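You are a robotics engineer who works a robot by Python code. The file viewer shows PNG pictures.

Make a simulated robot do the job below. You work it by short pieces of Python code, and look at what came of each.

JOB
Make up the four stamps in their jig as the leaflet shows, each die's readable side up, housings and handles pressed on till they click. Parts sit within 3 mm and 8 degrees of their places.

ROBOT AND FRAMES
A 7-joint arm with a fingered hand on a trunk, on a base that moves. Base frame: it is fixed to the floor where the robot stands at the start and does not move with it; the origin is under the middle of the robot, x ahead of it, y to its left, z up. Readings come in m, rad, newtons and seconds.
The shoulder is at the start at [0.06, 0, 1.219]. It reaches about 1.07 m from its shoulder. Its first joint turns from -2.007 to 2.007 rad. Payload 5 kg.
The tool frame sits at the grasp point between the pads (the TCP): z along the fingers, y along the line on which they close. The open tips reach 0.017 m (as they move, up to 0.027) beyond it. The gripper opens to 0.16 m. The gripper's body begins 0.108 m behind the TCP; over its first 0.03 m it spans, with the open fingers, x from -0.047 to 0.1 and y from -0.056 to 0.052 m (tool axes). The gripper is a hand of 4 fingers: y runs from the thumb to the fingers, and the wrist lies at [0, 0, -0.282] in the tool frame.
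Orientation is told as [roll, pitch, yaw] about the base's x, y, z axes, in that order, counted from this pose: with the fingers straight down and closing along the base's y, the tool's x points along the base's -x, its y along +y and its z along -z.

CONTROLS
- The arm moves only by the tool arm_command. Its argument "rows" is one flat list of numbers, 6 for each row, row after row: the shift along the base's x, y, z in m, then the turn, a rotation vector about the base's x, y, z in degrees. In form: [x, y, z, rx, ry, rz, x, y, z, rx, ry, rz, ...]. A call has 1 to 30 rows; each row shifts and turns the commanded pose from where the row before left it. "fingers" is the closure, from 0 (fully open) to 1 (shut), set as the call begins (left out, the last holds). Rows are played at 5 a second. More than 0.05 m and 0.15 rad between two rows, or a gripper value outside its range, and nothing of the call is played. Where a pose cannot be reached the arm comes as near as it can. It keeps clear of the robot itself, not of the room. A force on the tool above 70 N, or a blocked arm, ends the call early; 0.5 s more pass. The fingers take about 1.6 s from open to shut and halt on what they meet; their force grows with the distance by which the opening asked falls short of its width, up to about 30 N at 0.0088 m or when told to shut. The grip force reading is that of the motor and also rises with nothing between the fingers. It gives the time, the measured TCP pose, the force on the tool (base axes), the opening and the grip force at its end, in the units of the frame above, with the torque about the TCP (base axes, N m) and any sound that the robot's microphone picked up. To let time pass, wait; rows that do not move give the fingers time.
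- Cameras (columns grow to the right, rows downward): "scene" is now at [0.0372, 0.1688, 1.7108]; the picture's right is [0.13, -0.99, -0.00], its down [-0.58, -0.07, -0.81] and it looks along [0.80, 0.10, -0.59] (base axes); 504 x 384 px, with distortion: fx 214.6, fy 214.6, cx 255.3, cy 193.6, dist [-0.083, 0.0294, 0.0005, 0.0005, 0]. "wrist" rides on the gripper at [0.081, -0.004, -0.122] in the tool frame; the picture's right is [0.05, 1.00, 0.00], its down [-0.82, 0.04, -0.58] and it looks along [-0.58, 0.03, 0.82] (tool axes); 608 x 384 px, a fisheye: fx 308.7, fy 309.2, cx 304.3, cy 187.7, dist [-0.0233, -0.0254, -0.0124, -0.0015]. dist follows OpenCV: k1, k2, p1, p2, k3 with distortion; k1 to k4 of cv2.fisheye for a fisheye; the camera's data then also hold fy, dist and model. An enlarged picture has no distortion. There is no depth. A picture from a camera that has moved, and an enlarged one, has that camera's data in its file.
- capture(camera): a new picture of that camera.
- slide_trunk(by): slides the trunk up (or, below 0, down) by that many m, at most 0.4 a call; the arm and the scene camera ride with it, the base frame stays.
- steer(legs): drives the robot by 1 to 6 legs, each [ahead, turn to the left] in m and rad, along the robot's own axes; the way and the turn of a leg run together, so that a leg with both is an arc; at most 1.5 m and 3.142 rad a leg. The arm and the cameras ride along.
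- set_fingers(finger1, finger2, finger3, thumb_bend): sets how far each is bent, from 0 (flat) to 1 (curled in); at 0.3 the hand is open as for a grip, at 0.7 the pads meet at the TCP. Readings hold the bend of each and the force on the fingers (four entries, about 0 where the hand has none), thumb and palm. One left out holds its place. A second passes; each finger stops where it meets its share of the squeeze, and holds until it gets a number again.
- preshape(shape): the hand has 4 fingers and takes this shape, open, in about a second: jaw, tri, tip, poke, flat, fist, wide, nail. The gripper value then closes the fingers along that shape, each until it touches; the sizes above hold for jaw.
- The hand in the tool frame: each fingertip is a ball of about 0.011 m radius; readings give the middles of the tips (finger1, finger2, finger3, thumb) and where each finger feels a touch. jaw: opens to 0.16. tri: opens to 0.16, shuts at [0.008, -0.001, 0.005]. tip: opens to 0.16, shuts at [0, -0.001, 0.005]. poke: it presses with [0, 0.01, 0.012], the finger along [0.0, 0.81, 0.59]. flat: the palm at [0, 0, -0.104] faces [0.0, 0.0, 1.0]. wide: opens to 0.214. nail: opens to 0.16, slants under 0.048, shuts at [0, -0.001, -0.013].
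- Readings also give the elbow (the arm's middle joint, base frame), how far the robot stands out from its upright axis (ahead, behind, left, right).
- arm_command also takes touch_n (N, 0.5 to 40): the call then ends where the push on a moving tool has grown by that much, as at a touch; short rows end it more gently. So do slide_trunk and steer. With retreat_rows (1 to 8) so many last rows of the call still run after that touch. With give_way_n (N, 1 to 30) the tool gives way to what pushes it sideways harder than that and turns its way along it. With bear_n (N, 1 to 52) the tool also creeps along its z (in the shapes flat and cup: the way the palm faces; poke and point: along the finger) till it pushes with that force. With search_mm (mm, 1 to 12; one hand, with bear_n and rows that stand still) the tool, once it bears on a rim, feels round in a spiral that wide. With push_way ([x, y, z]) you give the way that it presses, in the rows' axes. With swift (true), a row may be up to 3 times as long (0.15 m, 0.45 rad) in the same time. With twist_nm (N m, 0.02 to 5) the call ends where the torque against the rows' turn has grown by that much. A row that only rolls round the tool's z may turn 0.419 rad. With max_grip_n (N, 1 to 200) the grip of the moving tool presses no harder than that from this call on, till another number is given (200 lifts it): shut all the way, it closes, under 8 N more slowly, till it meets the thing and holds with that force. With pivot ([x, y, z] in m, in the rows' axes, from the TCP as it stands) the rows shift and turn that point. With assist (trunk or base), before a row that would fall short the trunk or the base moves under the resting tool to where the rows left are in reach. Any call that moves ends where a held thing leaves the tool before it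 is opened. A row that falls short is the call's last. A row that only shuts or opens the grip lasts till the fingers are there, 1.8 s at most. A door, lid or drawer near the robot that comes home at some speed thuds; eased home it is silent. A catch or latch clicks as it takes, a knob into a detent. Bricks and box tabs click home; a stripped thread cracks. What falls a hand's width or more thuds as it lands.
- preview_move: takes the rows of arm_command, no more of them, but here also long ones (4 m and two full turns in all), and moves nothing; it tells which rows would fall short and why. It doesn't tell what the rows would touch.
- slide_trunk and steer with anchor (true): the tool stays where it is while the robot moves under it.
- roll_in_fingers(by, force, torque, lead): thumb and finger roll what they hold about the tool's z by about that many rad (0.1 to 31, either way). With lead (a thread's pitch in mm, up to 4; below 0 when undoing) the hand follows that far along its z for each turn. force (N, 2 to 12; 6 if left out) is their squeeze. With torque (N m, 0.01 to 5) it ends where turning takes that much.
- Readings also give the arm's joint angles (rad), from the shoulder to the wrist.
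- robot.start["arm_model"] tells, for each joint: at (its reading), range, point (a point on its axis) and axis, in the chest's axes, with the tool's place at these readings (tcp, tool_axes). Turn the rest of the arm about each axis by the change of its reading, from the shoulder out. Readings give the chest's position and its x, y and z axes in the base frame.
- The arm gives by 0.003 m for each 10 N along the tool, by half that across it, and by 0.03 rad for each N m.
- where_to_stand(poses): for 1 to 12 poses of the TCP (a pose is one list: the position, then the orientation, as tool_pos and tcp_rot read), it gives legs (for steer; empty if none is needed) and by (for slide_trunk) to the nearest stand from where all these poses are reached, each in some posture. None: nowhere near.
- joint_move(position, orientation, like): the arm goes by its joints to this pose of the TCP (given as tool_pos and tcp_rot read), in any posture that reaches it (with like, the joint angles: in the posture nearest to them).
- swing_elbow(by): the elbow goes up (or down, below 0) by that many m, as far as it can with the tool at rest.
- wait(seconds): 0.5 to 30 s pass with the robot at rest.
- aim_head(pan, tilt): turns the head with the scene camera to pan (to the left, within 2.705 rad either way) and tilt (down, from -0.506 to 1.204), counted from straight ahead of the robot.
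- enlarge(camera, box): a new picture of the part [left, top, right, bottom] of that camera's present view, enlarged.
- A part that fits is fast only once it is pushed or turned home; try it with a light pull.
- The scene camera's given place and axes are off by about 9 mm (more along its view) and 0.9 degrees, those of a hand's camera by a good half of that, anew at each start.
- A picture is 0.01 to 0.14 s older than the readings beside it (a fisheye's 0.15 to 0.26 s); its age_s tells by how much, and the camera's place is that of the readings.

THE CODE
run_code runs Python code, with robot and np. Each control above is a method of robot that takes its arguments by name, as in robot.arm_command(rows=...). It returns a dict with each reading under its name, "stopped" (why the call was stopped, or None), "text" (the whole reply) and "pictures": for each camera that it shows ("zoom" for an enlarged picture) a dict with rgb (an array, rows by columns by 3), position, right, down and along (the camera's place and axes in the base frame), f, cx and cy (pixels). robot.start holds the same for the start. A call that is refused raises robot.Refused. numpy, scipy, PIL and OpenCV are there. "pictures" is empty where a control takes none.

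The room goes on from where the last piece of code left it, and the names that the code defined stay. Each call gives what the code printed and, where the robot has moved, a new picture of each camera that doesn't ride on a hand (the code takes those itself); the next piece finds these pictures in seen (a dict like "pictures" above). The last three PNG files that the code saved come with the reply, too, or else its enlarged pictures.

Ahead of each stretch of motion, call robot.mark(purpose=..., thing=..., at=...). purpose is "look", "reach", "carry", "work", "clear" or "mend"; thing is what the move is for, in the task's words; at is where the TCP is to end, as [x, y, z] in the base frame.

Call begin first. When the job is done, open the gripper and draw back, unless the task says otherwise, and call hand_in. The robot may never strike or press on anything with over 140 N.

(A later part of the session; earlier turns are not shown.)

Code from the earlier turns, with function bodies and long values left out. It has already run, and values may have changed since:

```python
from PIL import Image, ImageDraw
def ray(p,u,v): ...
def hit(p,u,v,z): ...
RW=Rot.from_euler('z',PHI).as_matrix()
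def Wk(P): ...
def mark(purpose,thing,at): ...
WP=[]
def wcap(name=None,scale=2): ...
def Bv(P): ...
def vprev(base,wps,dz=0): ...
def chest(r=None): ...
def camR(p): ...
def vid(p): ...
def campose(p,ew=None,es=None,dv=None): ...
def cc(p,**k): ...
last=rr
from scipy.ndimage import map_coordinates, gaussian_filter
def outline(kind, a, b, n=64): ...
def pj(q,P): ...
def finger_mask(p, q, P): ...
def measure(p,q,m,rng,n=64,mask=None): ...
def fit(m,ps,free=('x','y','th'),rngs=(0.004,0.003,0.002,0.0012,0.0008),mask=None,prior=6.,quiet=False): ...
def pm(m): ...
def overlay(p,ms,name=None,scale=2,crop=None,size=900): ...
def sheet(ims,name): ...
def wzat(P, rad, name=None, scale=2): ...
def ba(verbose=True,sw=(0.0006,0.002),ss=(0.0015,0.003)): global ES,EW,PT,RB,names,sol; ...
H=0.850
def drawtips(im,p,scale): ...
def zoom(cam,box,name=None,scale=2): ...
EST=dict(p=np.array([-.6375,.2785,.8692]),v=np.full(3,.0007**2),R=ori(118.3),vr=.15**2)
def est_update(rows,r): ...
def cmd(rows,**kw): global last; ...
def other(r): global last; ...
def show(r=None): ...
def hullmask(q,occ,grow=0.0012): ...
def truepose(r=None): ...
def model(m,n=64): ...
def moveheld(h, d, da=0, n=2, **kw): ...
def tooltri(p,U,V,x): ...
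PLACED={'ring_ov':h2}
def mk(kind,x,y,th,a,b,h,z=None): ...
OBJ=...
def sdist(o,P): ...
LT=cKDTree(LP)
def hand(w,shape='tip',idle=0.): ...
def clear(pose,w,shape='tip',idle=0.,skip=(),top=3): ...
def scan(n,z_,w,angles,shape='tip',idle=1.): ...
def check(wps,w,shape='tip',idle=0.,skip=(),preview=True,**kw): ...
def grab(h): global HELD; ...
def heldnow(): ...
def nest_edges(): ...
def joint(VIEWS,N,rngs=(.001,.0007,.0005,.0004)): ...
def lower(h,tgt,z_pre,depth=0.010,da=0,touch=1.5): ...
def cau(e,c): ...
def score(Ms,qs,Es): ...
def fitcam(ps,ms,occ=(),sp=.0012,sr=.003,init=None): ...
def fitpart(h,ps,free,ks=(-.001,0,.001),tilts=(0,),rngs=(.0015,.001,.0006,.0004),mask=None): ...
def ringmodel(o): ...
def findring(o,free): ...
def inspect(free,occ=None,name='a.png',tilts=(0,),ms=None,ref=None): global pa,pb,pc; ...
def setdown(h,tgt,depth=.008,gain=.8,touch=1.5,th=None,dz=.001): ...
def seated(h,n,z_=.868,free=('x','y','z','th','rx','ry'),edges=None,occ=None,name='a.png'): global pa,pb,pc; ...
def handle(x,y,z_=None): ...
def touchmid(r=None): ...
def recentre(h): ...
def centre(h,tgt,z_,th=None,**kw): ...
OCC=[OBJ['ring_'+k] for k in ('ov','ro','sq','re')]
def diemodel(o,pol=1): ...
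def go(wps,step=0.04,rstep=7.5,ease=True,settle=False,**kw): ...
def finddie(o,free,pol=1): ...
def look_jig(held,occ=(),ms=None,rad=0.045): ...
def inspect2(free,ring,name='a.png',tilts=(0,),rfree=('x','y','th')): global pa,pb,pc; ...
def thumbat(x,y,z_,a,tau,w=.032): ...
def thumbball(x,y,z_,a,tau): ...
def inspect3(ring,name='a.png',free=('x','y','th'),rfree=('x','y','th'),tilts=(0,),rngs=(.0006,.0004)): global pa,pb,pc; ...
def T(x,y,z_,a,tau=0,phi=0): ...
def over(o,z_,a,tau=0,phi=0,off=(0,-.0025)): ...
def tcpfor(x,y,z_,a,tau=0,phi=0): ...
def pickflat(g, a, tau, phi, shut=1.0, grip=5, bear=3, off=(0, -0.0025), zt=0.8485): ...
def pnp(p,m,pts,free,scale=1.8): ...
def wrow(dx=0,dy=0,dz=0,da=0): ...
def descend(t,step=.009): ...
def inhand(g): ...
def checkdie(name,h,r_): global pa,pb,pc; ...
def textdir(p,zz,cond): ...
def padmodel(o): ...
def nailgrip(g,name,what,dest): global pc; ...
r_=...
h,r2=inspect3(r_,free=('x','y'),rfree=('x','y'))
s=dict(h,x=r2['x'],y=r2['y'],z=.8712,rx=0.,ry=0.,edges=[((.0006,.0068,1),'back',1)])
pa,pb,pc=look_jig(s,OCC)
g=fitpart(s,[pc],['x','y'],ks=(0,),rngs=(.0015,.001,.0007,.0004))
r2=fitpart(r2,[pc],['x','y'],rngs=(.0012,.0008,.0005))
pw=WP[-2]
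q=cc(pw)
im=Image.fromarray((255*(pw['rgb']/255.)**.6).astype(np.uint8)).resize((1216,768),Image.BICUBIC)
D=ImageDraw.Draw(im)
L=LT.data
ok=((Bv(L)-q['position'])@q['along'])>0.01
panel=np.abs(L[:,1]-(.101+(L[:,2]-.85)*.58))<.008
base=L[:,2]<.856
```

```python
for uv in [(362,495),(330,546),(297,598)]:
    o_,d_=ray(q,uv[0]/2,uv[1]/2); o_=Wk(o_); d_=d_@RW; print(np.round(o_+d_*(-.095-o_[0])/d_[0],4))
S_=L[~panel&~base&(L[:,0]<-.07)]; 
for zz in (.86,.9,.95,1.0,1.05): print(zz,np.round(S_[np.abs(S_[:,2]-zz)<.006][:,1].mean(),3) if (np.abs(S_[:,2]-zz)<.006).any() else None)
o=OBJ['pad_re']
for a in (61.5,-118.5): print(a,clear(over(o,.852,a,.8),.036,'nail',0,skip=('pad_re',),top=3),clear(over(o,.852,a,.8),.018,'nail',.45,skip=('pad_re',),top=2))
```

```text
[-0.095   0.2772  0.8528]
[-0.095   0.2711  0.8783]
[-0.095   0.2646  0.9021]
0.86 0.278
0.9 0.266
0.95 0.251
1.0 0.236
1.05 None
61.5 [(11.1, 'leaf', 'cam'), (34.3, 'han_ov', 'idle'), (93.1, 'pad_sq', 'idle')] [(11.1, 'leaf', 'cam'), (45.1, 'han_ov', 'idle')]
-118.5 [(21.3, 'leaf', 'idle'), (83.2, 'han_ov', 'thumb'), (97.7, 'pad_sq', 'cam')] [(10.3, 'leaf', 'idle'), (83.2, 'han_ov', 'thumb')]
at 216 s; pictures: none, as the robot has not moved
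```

```python
a=-118.5
wps=[T(-.668,.203,.915,-42,.8),T(-.60,.31,.945,-54,.8),T(-.46,.42,.948,-72,.8),T(-.27,.43,.945,-95,.8),T(-.11,.372,.92,-115,.8),over(o,.883,a,.8)]
check(wps,.04,'nail',0.,skip=('pad_re',),step=.045)
mark('reach','green pad',over(o,.853,a))
go(wps,step=.045,settle=True,fingers=.78)
wcap('w.png')
def findpad(o,free,rngs=(.005,.003,.002)):
    p=wzat((o['x'],o['y'],H+.004),0.055); g=padmodel(o)
    if rngs: g=fit(g,[p],[k for k in free if k in ('x','y','th')],rngs=rngs,quiet=True)
    g=fitpart(g,[p],free); overlay(p,[g],'a.png',scale=1.6); return g,p
g,p=findpad(o,['x','y','z','th'])
g_=fitpart(dict(g,z=.851),[p],['x','y','th','a','b','h'])
```

```text
19 rows; [('ring_ro', (9.6, 'finger', [-0.677, 0.191, 0.89, -39.88])), ('nest_ro', (17.0, 'finger', [-0.677, 0.191, 0.89, -39.88])), ('jig', (21.8, 'finger', [-0.677, 0.191, 0.89, -39.88])), ('ring_re', (31.1, 'thumb', [-0.677, 0.191, 0.89, -39.88]))]
every row is in reach
t 220.3 | p [-0.0738  0.3531  0.8812] e [ 0.1  1.1 -3.7] rpy [   0.8   -0.  -118.6] F [-0.8 -0.   0.3] w 0.0344 grip 0.1
   tips [0.0001, 0.0275, -0.012] [0.0003, -0.0296, -0.0133] idle [0.0298, 0.1251, -0.0142] ff [0.0, 0.0, 0.0, 0.0, 0.0, 0.1] q [0.023, 0.876, -0.12, 1.817, 0.044, 0.538, 1.368] elbow [-0.18  0.18  1.5 ] chest z 1.2792
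   >> mean force: [-0.05, -0.42, -0.02]
{'x': -81.97, 'y': 352.02, 'z': 846.23, 'th': 61.58, 'rx': 0.0, 'ry': 0.0} scores [43, 38, 42]
{'x': -81.33, 'y': 352.95, 'z': 851.0, 'th': 61.97, 'rx': 0.0, 'ry': 0.0, 'a': 58.85, 'b': 23.58, 'h': 8.5} scores [38, 51, 51]
at 220 s; pictures: scene, w.png, a.png
```

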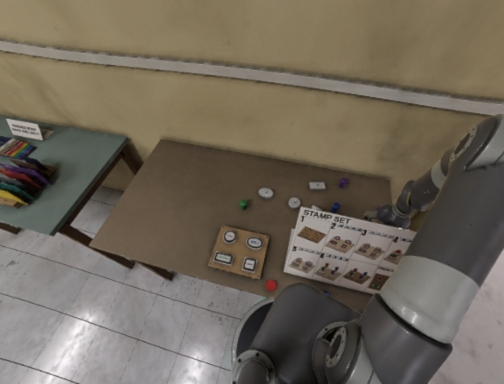

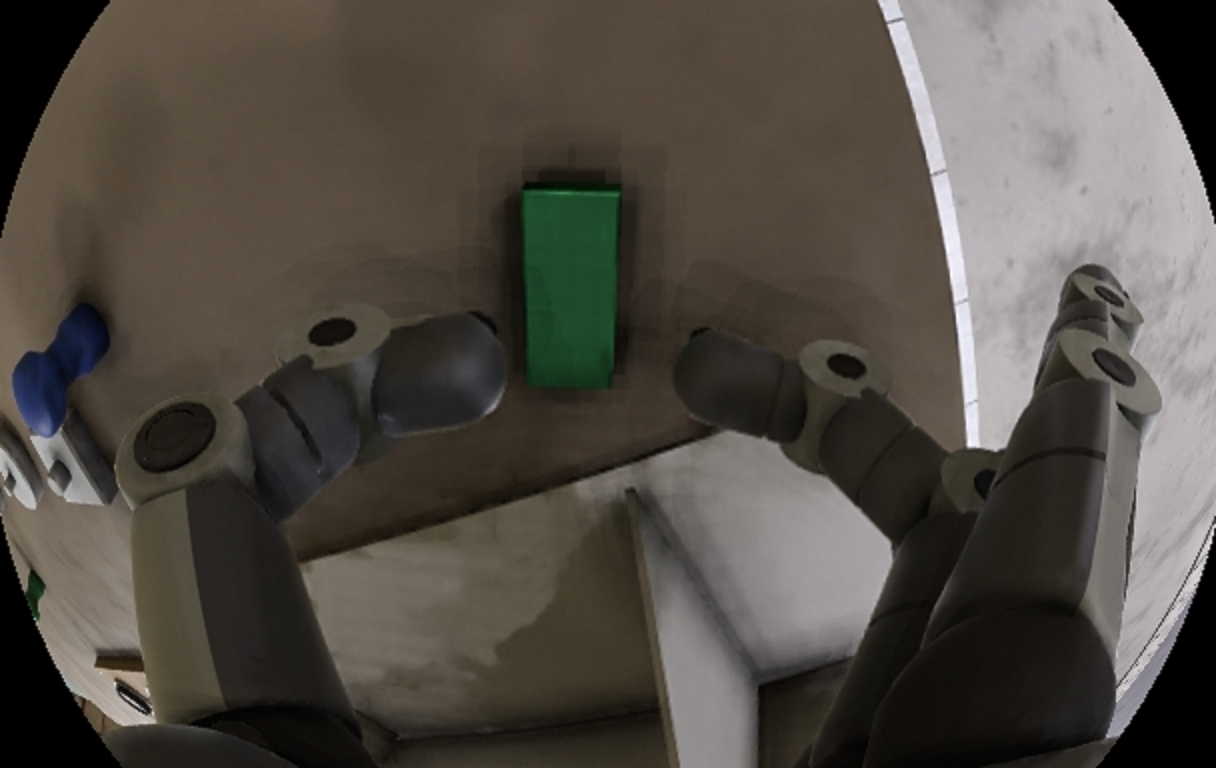

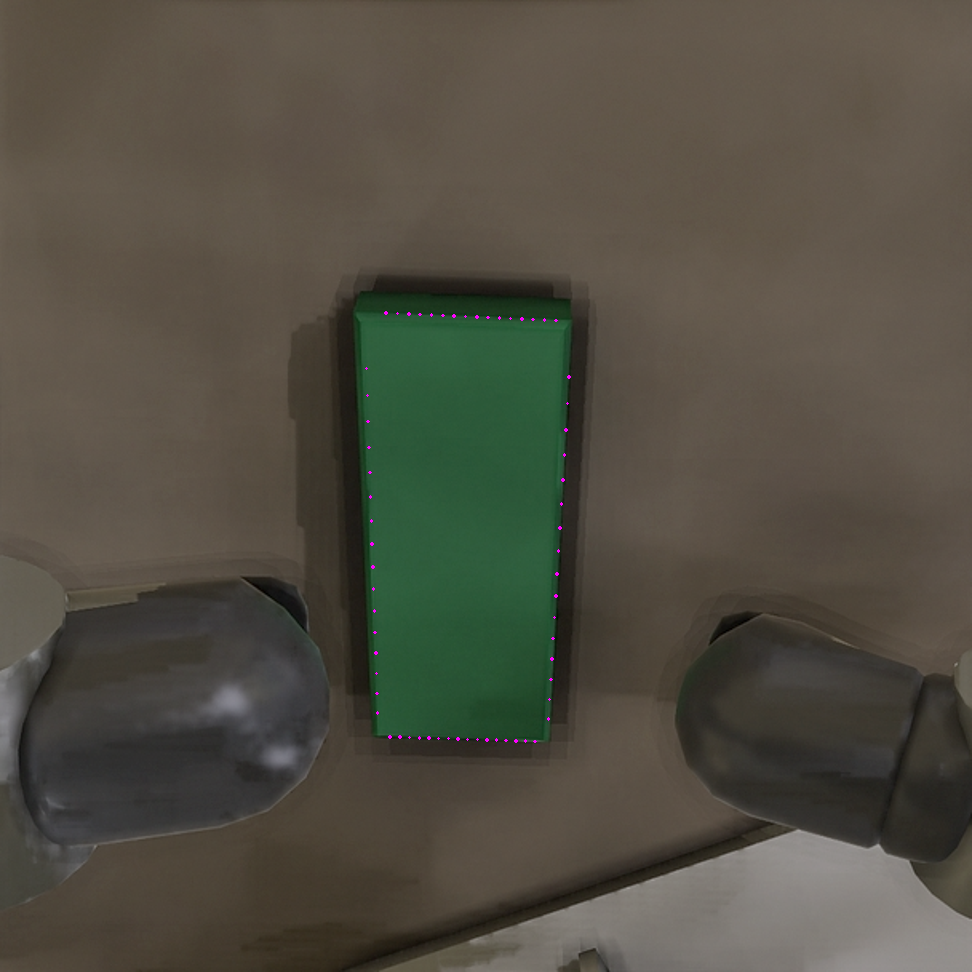

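```python
COL=dict(re=(-.5,1.,-.5),sq=(.2,-1.,.8),ov=(-.7,-.3,1.),ro=(1.,-.6,-.4))
def tint(p):
    p=dict(p); p['sm']=gaussian_filter(np.log(p['rgb'].astype(float)+10)*90,(0.8,0.8,0)); return p
def padmodel(o,k): return dict(o,rx=0.,ry=0.,edges=[((0,'h',1),'back',COL[k]),((0,0.,1),'front',COL[k])])
def findpad(o,k,free,rngs=(.005,.003,.002)):
    p=tint(wzat((o['x'],o['y'],H+.004),0.055)); g=padmodel(o,k)
    if rngs: g=fit(g,[p],[k for k in free if k in ('x','y','th')],rngs=rngs,quiet=True)
    g=fitpart(g,[p],free); overlay(p,[g],'a.png',scale=1.6); return g,p
g,p=findpad(dict(o,x=-.0813,y=.353,a=.0581,b=.0241,h=.0078),'re',['x','y','z','th'])
g_=fitpart(dict(g,z=.851),[p],['x','y','th','a','b','h'])
```

```text
{'x': -79.9, 'y': 356.33, 'z': 853.32, 'th': 61.91, 'rx': 0.0, 'ry': 0.0} scores [47, 47, 47]
{'x': -80.37, 'y': 355.44, 'z': 851.0, 'th': 62.06, 'rx': 0.0, 'ry': 0.0, 'a': 58.65, 'b': 24.69, 'h': 8.31} scores [55, 55, 27]
at 220 s; pictures: a.png
```

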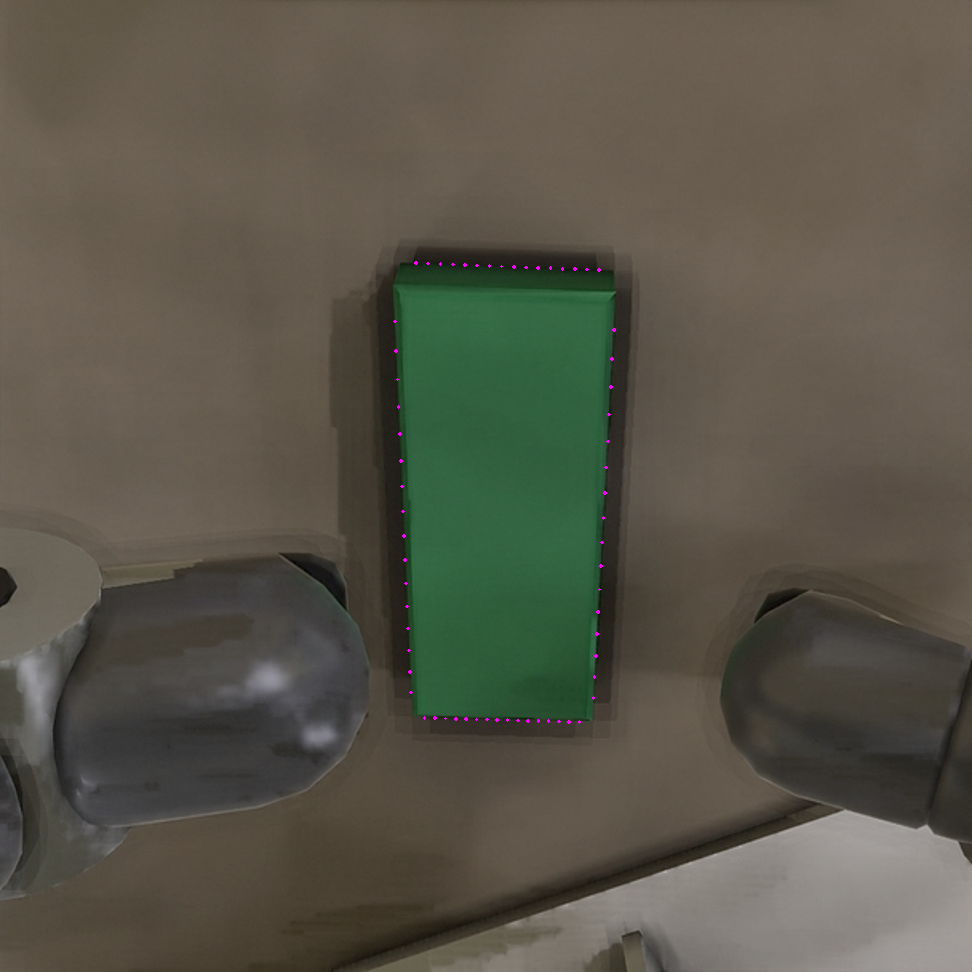

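```python
g=g_
t=over(g,.8541,g['th']-180,.8,0,off=(0,-.0015))
descend(t)
g2,p=findpad(dict(g),'re',['x','y','z','th'],rngs=(.002,)); inhand(g2)
```

```text
t 221.8 | p [-0.0786  0.3546  0.8549] e [ 1.3 -0.3  2.2] rpy [   0.8   -0.1 -118. ] F [ 0.2  0.  -0.1] w 0.0344 grip 0.1
   tips [0.0001, 0.0275, -0.012] [0.0003, -0.0296, -0.0133] idle [0.0298, 0.1251, -0.0142] ff [0.0, 0.0, 0.0, 0.0, 0.0, 0.0] q [0.019, 0.929, -0.113, 1.798, 0.059, 0.497, 1.375] elbow [-0.18  0.19  1.48] chest z 1.2792
   >> mean force: [-0.37, 0.17, 0.57]
{'x': -79.91, 'y': 354.87, 'z': 848.0, 'th': 62.11, 'rx': 0.0, 'ry': 0.0} scores [57, 57, 57]
part in hand [ 0.3729 -1.3185 -6.8379] turn 180.13749045701655
at 222 s; pictures: scene, a.png
```

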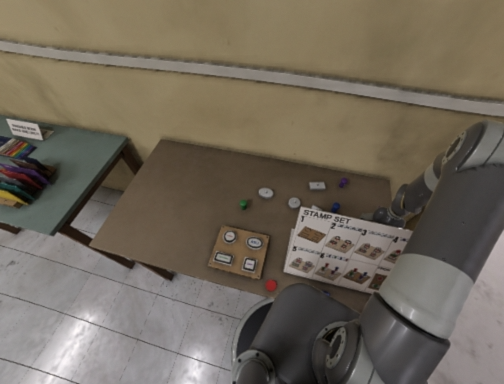

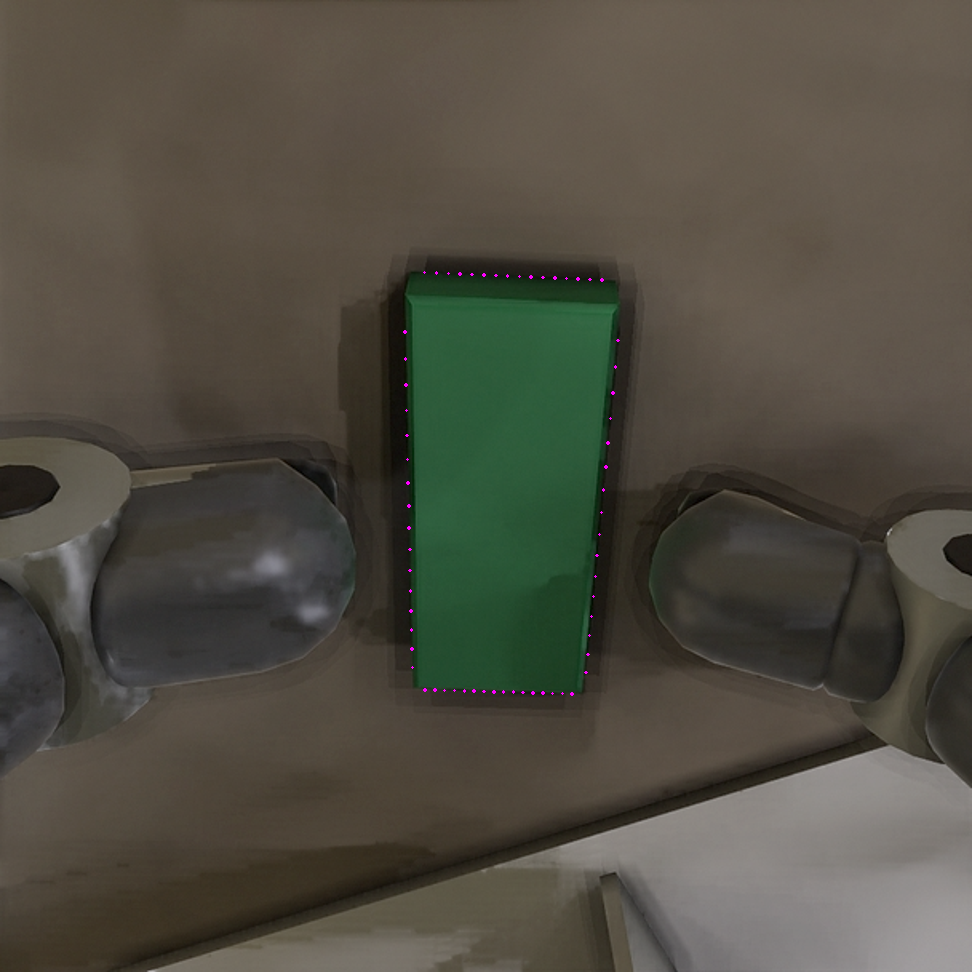

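```python
g3=fitpart(dict(g2,a=.0581,b=.0243,h=.008),[p],['x','y','z','th']); inhand(g3)
g4=fitpart(dict(g3),[p],['x','y','z','th','b','h']); inhand(g4)
EST['p'][2]=.8562
cmd([wrow(dz=-.0022),[0]*6,[0]*6])
g2,p=findpad(dict(g4),'re',['x','y','z','th'],rngs=(.002,)); inhand(g2)
```

```text
{'x': -79.49, 'y': 355.67, 'z': 849.69, 'th': 62.08, 'rx': 0.0, 'ry': 0.0} scores [55, 55, 55]
part in hand [-0.5239 -1.2973 -5.1511] turn 180.10275483514198
{'x': -79.55, 'y': 355.58, 'z': 849.44, 'th': 62.11, 'rx': 0.0, 'ry': 0.0, 'b': 24.46, 'h': 8.09} scores [56, 56, 56]
part in hand [-0.4194 -1.3129 -5.4004] turn 180.1367351111548
t 222.5 | p [-0.0784  0.3547  0.8538] e [ 0.8  0.1 -0.9] rpy [   0.8   -0.1 -118.1] F [-0.1  0.   0.4] w 0.0344 grip 0.0
   tips [0.0001, 0.0275, -0.012] [0.0003, -0.0296, -0.0133] idle [0.0298, 0.1251, -0.0142] ff [0.1, 0.0, 0.0, 0.1, 0.1, 0.0] q [0.019, 0.932, -0.112, 1.796, 0.061, 0.496, 1.375] elbow [-0.18  0.19  1.48] chest z 1.2792
   >> mean force: [0.32, -0.41, 0.06]
{'x': -79.29, 'y': 355.71, 'z': 850.55, 'th': 62.11, 'rx': 0.0, 'ry': 0.0} scores [55, 55, 55]
part in hand [-0.5291 -1.2784 -3.1999] turn 180.20716051907337
at 223 s; pictures: scene, a.png
```

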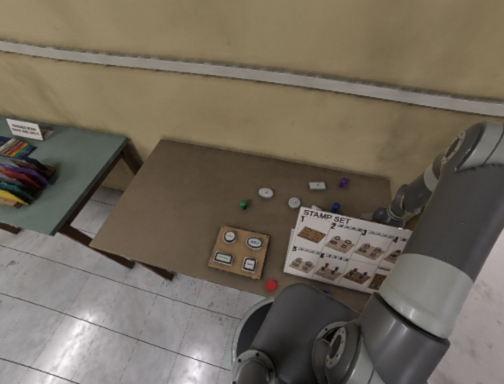

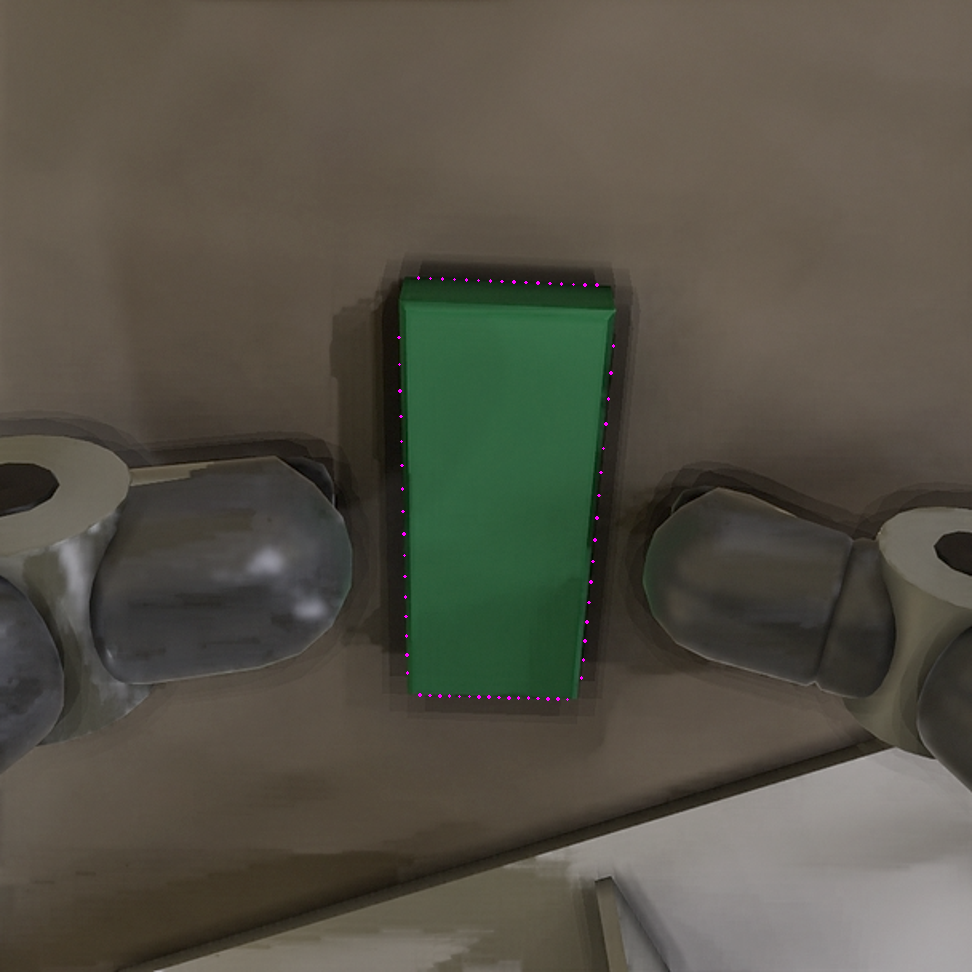

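```python
def nailgrip(g,name,what,dest,shut=.9,col=True):
    global pc
    cmd([[0]*6],fingers=shut,max_grip_n=5)
    other(robot.set_fingers(finger1=0,finger3=0))
    ok=last['finger forces'][1]>1.5 and last['finger forces'][4]>1.5
    if not ok: print('WEAK GRIP'); return None
    grab(g); OBJ.pop(name,None)
    mark('carry',what,dest)
    cmd([[0,0,.002,0,0,0],[0,0,.006,0,0,0],[0,0,.008,0,0,0],[0,0,.008,0,0,0]])
    h=heldnow(); pc=wzat((h['x'],h['y'],h['z']+.003),.055)
    if col: pc=tint(pc)
    h=fitpart(h,[pc],['x','y','z']+(['th'] if (h['b'] or h['kind']=='r') else []),rngs=(.002,.0012,.0007,.0004)); overlay(pc,[h],'a.png',scale=1.6); inhand(h); return h
n=PLACED['ring_re']
h=nailgrip(g2,'pad_re','green pad',(n['x'],n['y'],.882),shut=1.0)
```

```text
t 224.2 | p [-0.0783  0.3547  0.8537] e [ 0.9  0.1 -0.4] rpy [   0.8   -0.1 -118.1] F [0.5 0.1 0.9] w 0.0146 grip 5.0
   tips [0.0001, 0.0168, -0.011] [-0.0008, -0.0233, -0.0131] idle [0.0302, 0.1141, -0.0061] ff [0.0, 5.3, 0.1, 0.0, 4.9, 0.1] q [0.019, 0.932, -0.112, 1.796, 0.061, 0.496, 1.375] elbow [-0.18  0.19  1.48] chest z 1.2792
   >> mean force: [0.05, 0.0, 0.45]
   >> touch: [-, [-0.0009, 0.0097, -0.003], -, [-0.0003, -0.015, -0.002]]
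t 225.5 | p [-0.0782  0.3547  0.8536] e [ 0.3 -0.2 -0.4] rpy [   0.8   -0.1 -118.2] F [0.6 0.8 2.3] w 0.1231 grip 5.6
   tips [0.0001, 0.0168, -0.011] [-0.0008, -0.0233, -0.0131] idle [0.0303, 0.1123, -0.0034] ff [0.1, 5.6, 0.0, 0.0, 5.1, 0.1] q [0.019, 0.932, -0.112, 1.798, 0.061, 0.494, 1.375] elbow [-0.18  0.19  1.48] chest z 1.2792
   >> mean force: [-0.66, -0.7, 1.91]
   >> touch: [-, [0.0009, 0.0103, -0.0032], -, [-0.0001, -0.0143, -0.0024]]
in hand [-0.4274 -1.4841 -3.0491] [   0.7799   -0.1226 -179.7294]
t 226.8 | p [-0.0784  0.3547  0.8775] e [-1.4  0.2 -0.6] rpy [   0.8   -0.1 -118.1] F [-0.9  0.4  1. ] w 0.1264 grip 4.3
   tips [0.0001, 0.0168, -0.011] [-0.0003, -0.0221, -0.013] idle [0.0299, 0.1154, -0.0071] ff [0.0, 4.4, 0.1, 0.0, 4.4, 0.0] q [0.01, 0.881, -0.12, 1.819, 0.051, 0.527, 1.363] elbow [-0.19  0.18  1.49] chest z 1.2792
   >> touch: [-, [0.0002, 0.0097, -0.0031], -, [0.0005, -0.0141, -0.0016]]
{'x': -80.87, 'y': 356.58, 'z': 873.48, 'th': 61.8, 'rx': -0.0, 'ry': 0.02} scores [40, 40, 40]
part in hand [-0.5312 -3.0717 -3.9941] turn 179.86672959854062
at 227 s; pictures: scene, a.png
```

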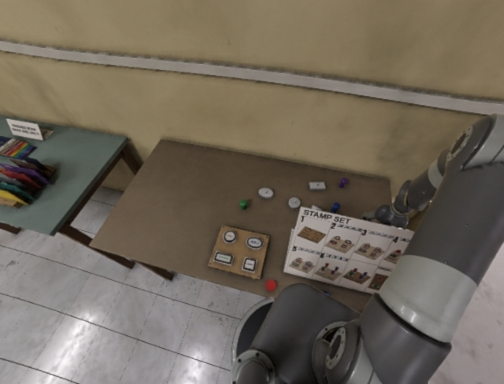

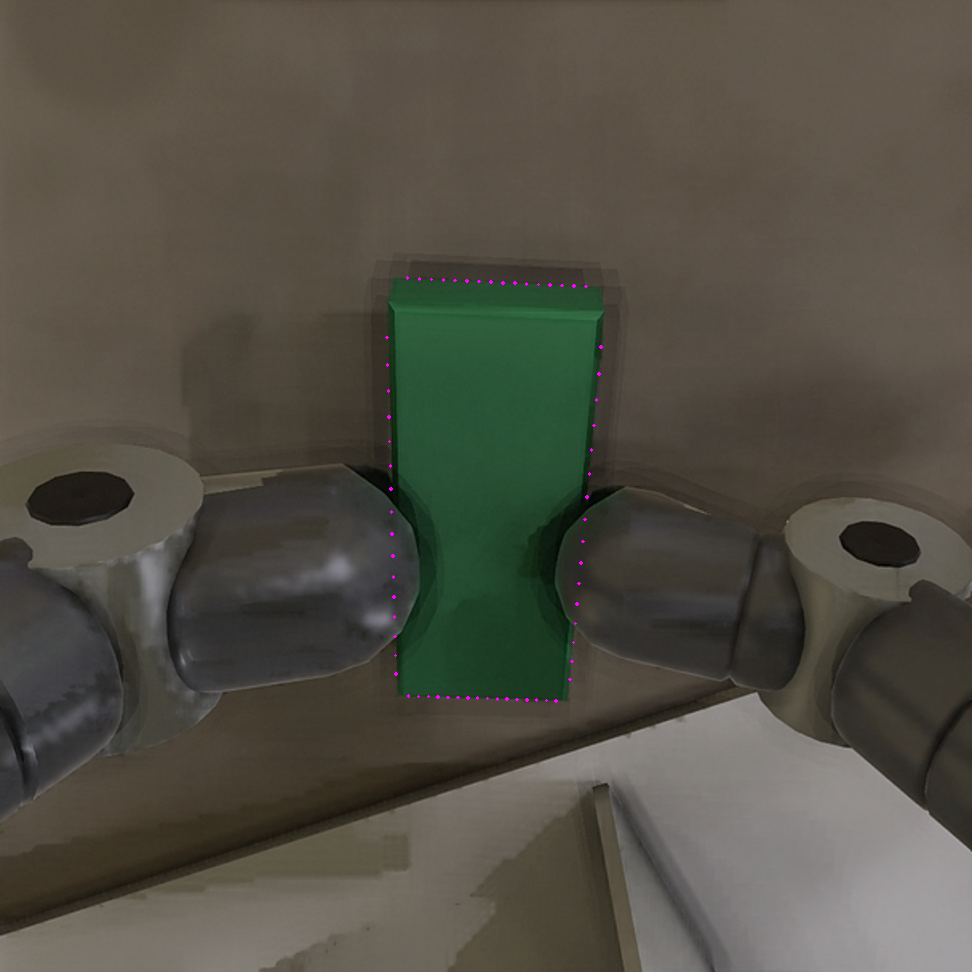

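```python
grab(h); p0=truepose()[0]
wps=[T(p0[0]-.008,p0[1]+.02,.915,-113,.8),T(-.22,.425,.942,-85,.8),T(-.45,.415,.942,-48,.8),T(-.595,.30,.935,-20,.8),T(-.665,.145,.912,-3,.8),tcpfor(n['x'],n['y'],.888,-.7,.8)]
check(wps,.016,'nail',.5,step=.04,rstep=7)
go(wps,step=.04,rstep=7,settle=True)
def inspect4(ring,name='a.png',free=('x','y','th'),rfree=('x','y','th'),rngs=(.0008,.0005,.0004),col=True):
    global pa,pb,pc
    pa,pb,pc=look_jig(heldnow(),OCC); hn=heldnow(); print('held',{k:round(float(hn[k])*1e3,2) for k in 'xyz'},round(hn['th'],2))
    h=fitpart(hn,[tint(pc) if col else pc],list(free),ks=(0,),rngs=rngs)
    r_=fitpart(ring,[pc],list(rfree),mask=hullmask(cc(pc),[h],.0008),ks=(0,),rngs=(.001,.0007,.0004)) if rfree else ring
    overlay(pc,[h,r_],name,scale=1.8); return h,r_
def ringfor(k):
    r=dict(PLACED['ring_'+k],z=.868,rx=0.,ry=0.,hs=.0125); r['edges']=[e for e in r['edges'] if not (isinstance(e[0],tuple) and e[0][0]=='w2') and e[0]!=(0,0.0,1)]; return r
print(PLACED['ring_re']['edges'])
if last['finger forces'][1]>.5: h,r_=inspect4(ringfor('re'))
```

```text
in hand [-0.5312 -3.0717 -3.9941] [  0.7808  -0.117  179.8652]
24 rows; [('ring_ro', (9.3, 'idle', [-0.675, 0.1, 0.892, -0.7])), ('ring_re', (11.0, 'finger', [-0.675, 0.1, 0.892, -0.7])), ('nest_ro', (15.5, 'idle', [-0.675, 0.1, 0.892, -0.7])), ('nest_re', (18.8, 'finger', [-0.675, 0.1, 0.892, -0.7]))]
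every row is in reach
t 232.1 | p [-0.6756  0.1004  0.8914] e [-1.   0.4 -1.5] rpy [ 0.8  0.  -0.7] F [ 0.5 -0.  -0.4] w 0.1261 grip 4.2
   tips [0.0001, 0.0168, -0.011] [-0.0003, -0.0221, -0.013] idle [0.0299, 0.1154, -0.0071] ff [0.0, 4.4, 0.0, 0.0, 4.3, 0.0] q [-1.215, 0.747, 0.148, 2.11, -0.473, 0.347, 1.311] elbow [-0.53  0.05  1.54] chest z 1.2793
   >> mean force: [-0.18, 0.63, 0.36]
   >> touch: [-, [-0.0001, 0.0102, -0.0023], -, [0.0002, -0.0138, -0.0024]]
[((0, 'hs', 1), 'back', (-1.5, 0, 1.0)), (('w1', 'h1', -1), 'back', (-1.5, 0, 1.0)), (('w2', 0.0, -1), 'front', (-1.5, 0, 1.0)), ((0, 'hs', 1), 'front', (-1.5, 0, 1.0))]
cam dv mm [-1.54 -0.91 -1.85] mrad [0.1 0.8 2.2] scores [146, 146, 155]
held {'x': -677.67, 'y': 96.45, 'z': 885.54} 179.32
{'x': -678.01, 'y': 96.63, 'z': 885.54, 'th': 179.34, 'rx': 0.03, 'ry': 0.2} scores [40]
{'x': -675.79, 'y': 97.0, 'z': 868.0, 'th': -0.64, 'rx': 0.0, 'ry': 0.0} scores [26]
at 232 s; pictures: scene, a.png
```

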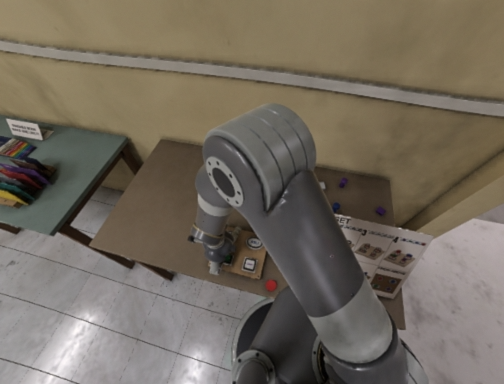

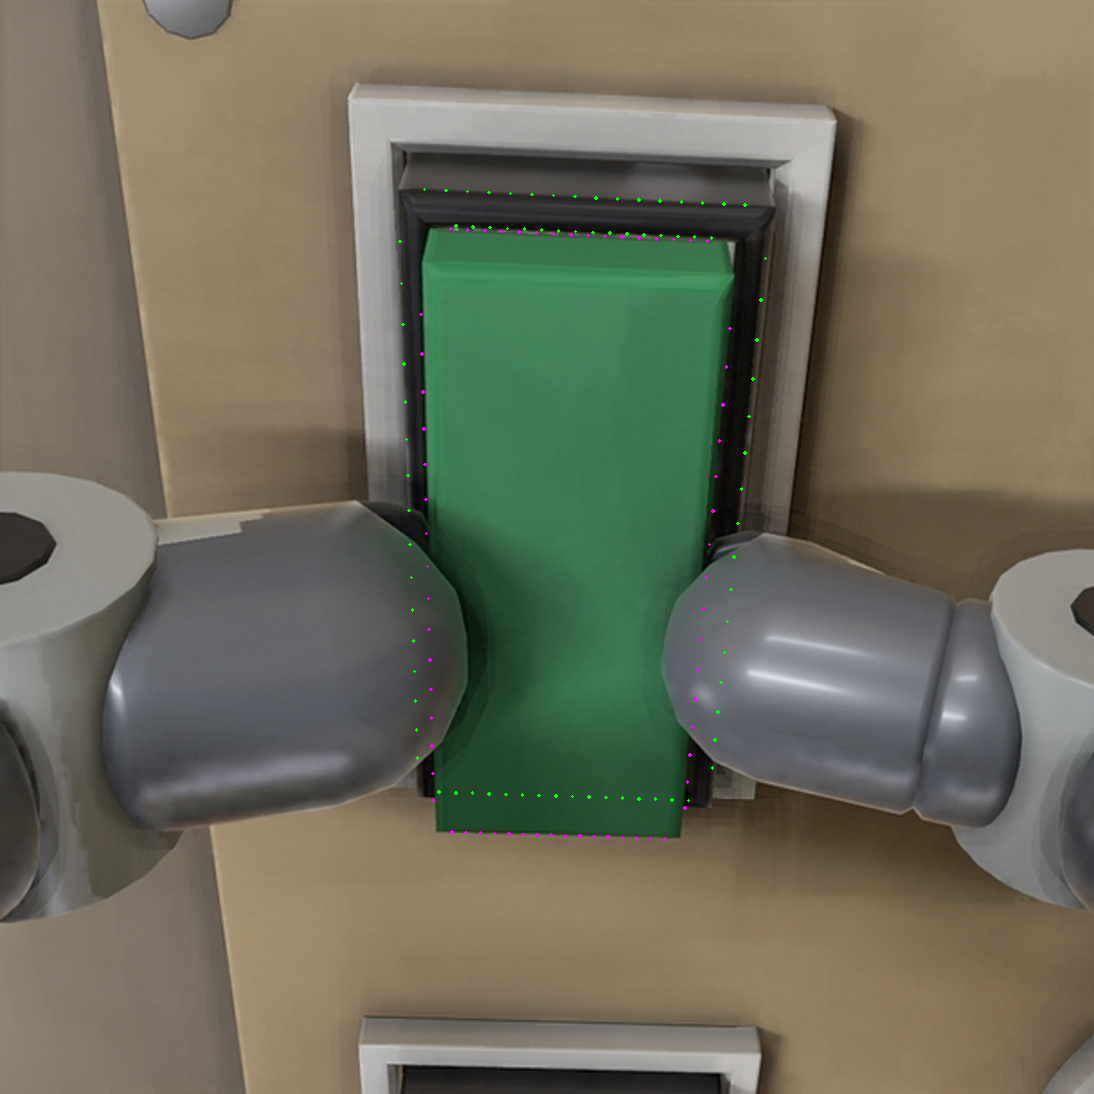

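```python
setdown(h,(r_['x'],r_['y']),depth=.011,gain=1.0,touch=1.5,dz=.0012)
h,r2=inspect4(r_)
```

```text
in hand [-0.8757 -2.8873 -3.9971] [  0.7807  -0.1173 179.8867]
t 234.5 | p [-0.6733  0.1006  0.8829] e [ 0.  -0.4  3.1] rpy [ 0.8  0.1 -0.6] F [ 0.2 -0.3  0. ] w 0.1265 grip 5.1
   tips [0.0001, 0.0168, -0.011] [-0.0003, -0.0221, -0.013] idle [0.0299, 0.1154, -0.0071] ff [0.0, 5.0, 0.0, 0.0, 4.8, 0.0] q [-1.218, 0.766, 0.138, 2.11, -0.471, 0.326, 1.316] elbow [-0.53  0.05  1.53] chest z 1.2793
   >> touch: [-, [-0.0001, 0.0095, -0.0012], -, [0.0003, -0.0137, -0.0021]]
   >> stopped in row 10: the force on the tool changed by as much as was asked; the commanded pose now lies on the row's line, as far along as the tool got
cam dv mm [-0.41  0.64 -1.34] mrad [ 0.1 -0.1  0.3] scores [142, 141, 155]
held {'x': -674.64, 'y': 98.41, 'z': 877.5} 179.26
{'x': -674.82, 'y': 98.46, 'z': 877.5, 'th': 179.12, 'rx': 0.03, 'ry': 0.17} scores [29]
{'x': -675.24, 'y': 97.49, 'z': 868.0, 'th': -0.57, 'rx': 0.0, 'ry': 0.0} scores [22]
at 235 s; pictures: scene, a.png
```

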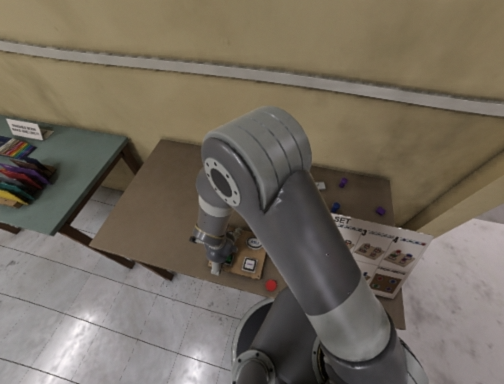

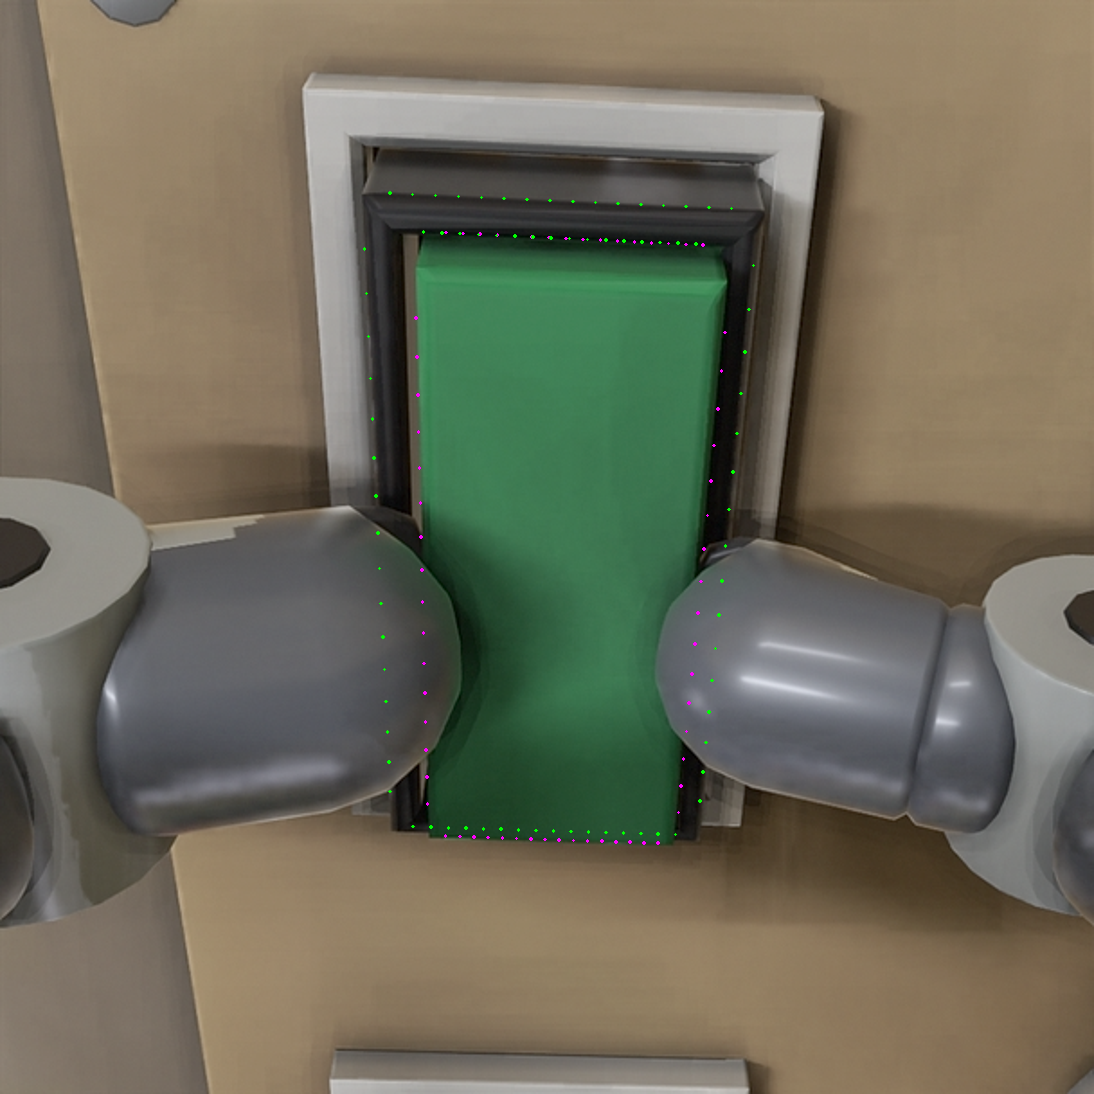

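```python
mark('clear','green pad',(h['x'],h['y'],.895))
cmd([wrow(dz=.0003),wrow(dz=.0002),wrow(dz=.0002),wrow(dz=.0003),wrow(dz=.004),wrow(dz=.006)],fingers=.725)
def checkpad(k,h,r_):
    global pa,pb,pc
    s=dict(h,x=r_['x'],y=r_['y'],z=.878,rx=0.,ry=0.,edges=[((0,'h',1),'back',COL[k]),((0,.0035,1),'front',COL[k])])
    pa,pb,pc=look_jig(s,OCC); ro=(k=='ro')
    g=fitpart(s,[tint(pc)],['x','y']+([] if ro else ['th']),ks=(0,),rngs=(.0015,.001,.0007,.0004))
    r=fitpart(r_,[pc],['x','y']+([] if ro else ['th']),mask=hullmask(cc(pc),[dict(g,z=.8812,h=.005)],.0005),ks=(0,),rngs=(.001,.0007,.0004))
    overlay(pc,[g,r],'a.png',scale=1.8); PLACED['pad_'+k]=g; PLACED['ring_'+k]=r; OBJ['top_'+k]=mk(g['kind'],g['x'],g['y'],g['th'],g['a'],g['b'],.009,.878); return g
g=checkpad('re',h,r2)
zoom('scene',[198,218,282,282],'b.png',2)
```

```text
t 236.9 | p [-0.6741  0.1004  0.894 ] e [-1.8 -0.7  0.2] rpy [ 0.8  0.1 -0.6] F [ 0.9 -0.5 -0.9] w 0.0424 grip 0.0
   tips [-0.0006, 0.032, -0.0121] [0.0003, -0.0358, -0.0142] idle [0.0301, 0.1238, -0.014] ff [0.0, 0.0, 0.0, 0.1, 0.0, 0.0] q [-1.211, 0.738, 0.15, 2.119, -0.468, 0.347, 1.304] elbow [-0.52  0.05  1.54] chest z 1.2793
cam dv mm [-0.54 -0.1  -4.47] mrad [-0.2  0.   0.3] scores [165, 164, 176]
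{'x': -674.8, 'y': 98.33, 'z': 878.0, 'th': 179.04, 'rx': 0.0, 'ry': 0.0} scores [42]
{'x': -675.2, 'y': 97.64, 'z': 868.0, 'th': -0.46, 'rx': 0.0, 'ry': 0.0} scores [39]
at 237 s; pictures: scene, a.png, b.png
```

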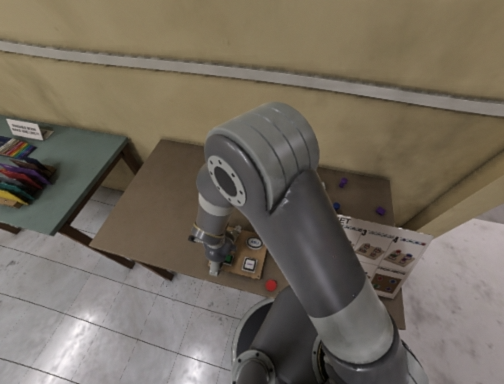

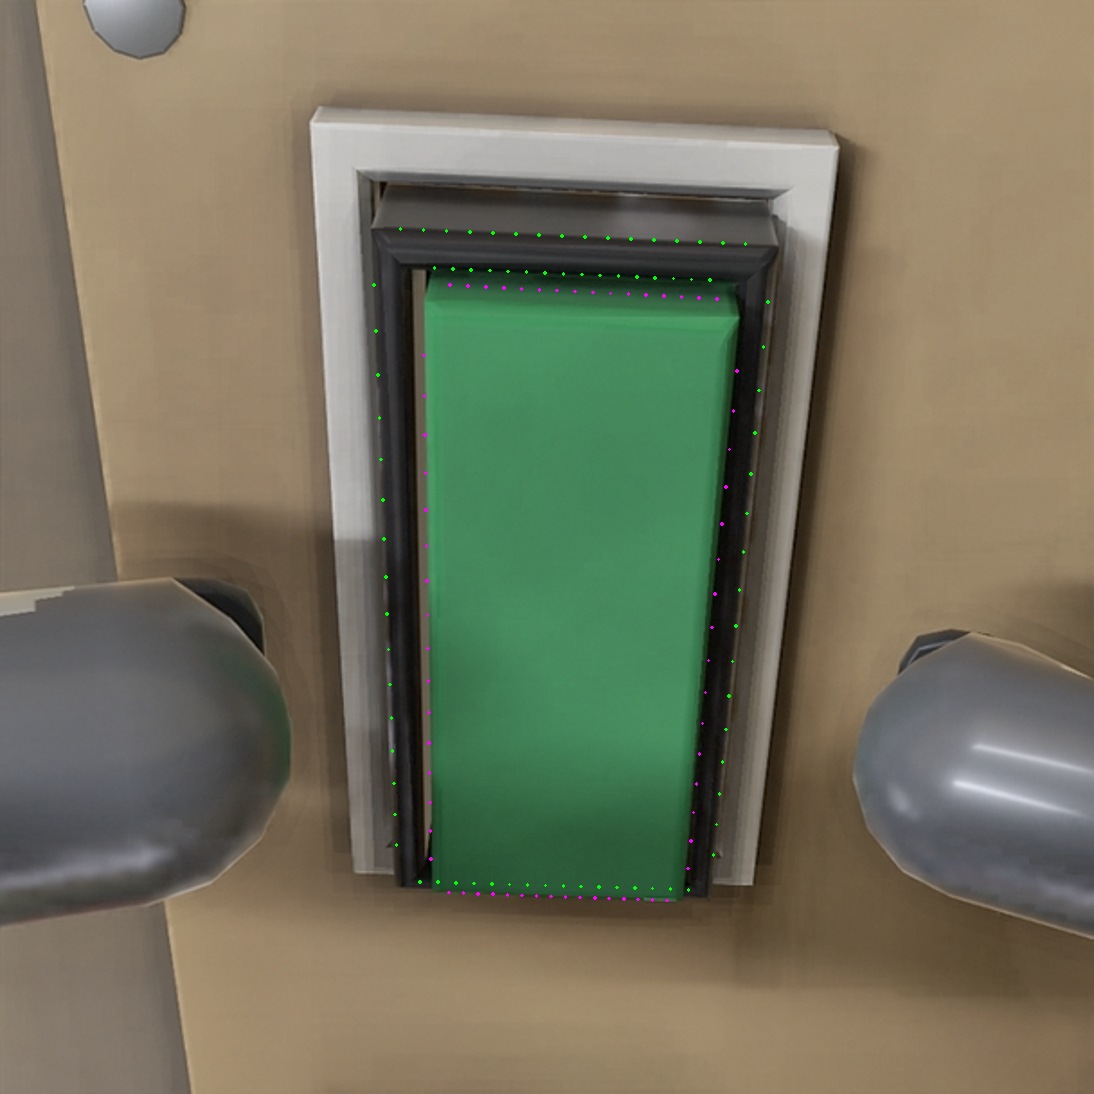

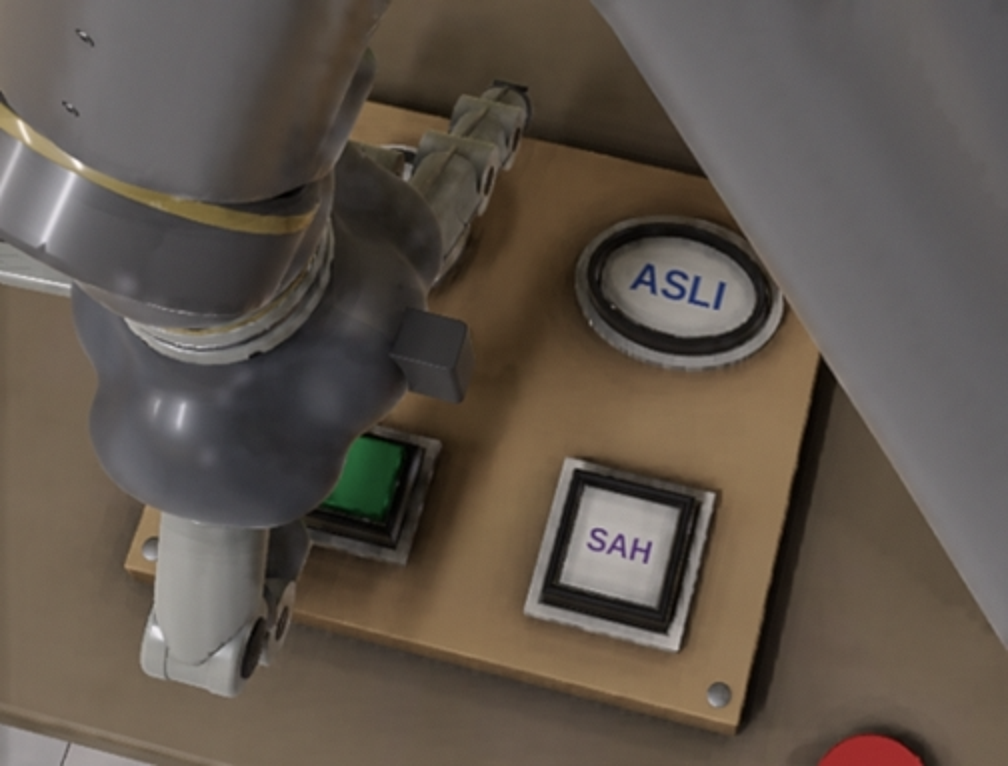

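```python
o=OBJ['pad_sq']; a=58
wps=[T(-.67,.115,.92,1,.8),T(-.605,.29,.945,12,.8),T(-.46,.42,.948,25,.8),T(-.24,.48,.945,42,.8),T(-.065,.478,.92,55,.8),over(o,.883,a,.8)]
check(wps,.044,'nail',0.,skip=('pad_sq',),step=.045)
mark('reach','purple pad',over(o,.854,a))
go(wps,step=.045,settle=True)
wcap('w.png')
g,p=findpad(dict(o,a=.0344,h=.0081),'sq',['x','y','z','th'])
```

```text
22 rows; [('top_re', (15.7, 'thumb', [-0.674, 0.1, 0.894, -0.629])), ('ring_re', (17.4, 'thumb', [-0.674, 0.1, 0.894, -0.629])), ('ring_ro', (23.1, 'idle', [-0.674, 0.1, 0.894, -0.629])), ('nest_re', (23.2, 'thumb', [-0.674, 0.1, 0.894, -0.629]))]
every row is in reach
t 241.9 | p [-0.0349  0.4775  0.8817] e [ 1.4  0.5 -2.7] rpy [ 0.8  0.  58. ] F [ 0.3 -0.9  0.3] w 0.0424 grip 0.0
   tips [-0.0004, 0.0332, -0.0118] [0.0003, -0.0358, -0.0142] idle [0.0301, 0.1238, -0.014] ff [0.0, 0.0, 0.0, 0.0, 0.0, 0.1] q [0.38, 1.138, 0.445, 1.312, -0.801, 0.942, -1.347] elbow [-0.08  0.17  1.41] chest z 1.2788
   >> mean force: [0.17, -0.21, 0.18]
{'x': -35.77, 'y': 478.7, 'z': 849.61, 'th': -33.88, 'rx': 0.0, 'ry': 0.0} scores [53, 53, 53]
at 242 s; pictures: scene, w.png, a.png
```

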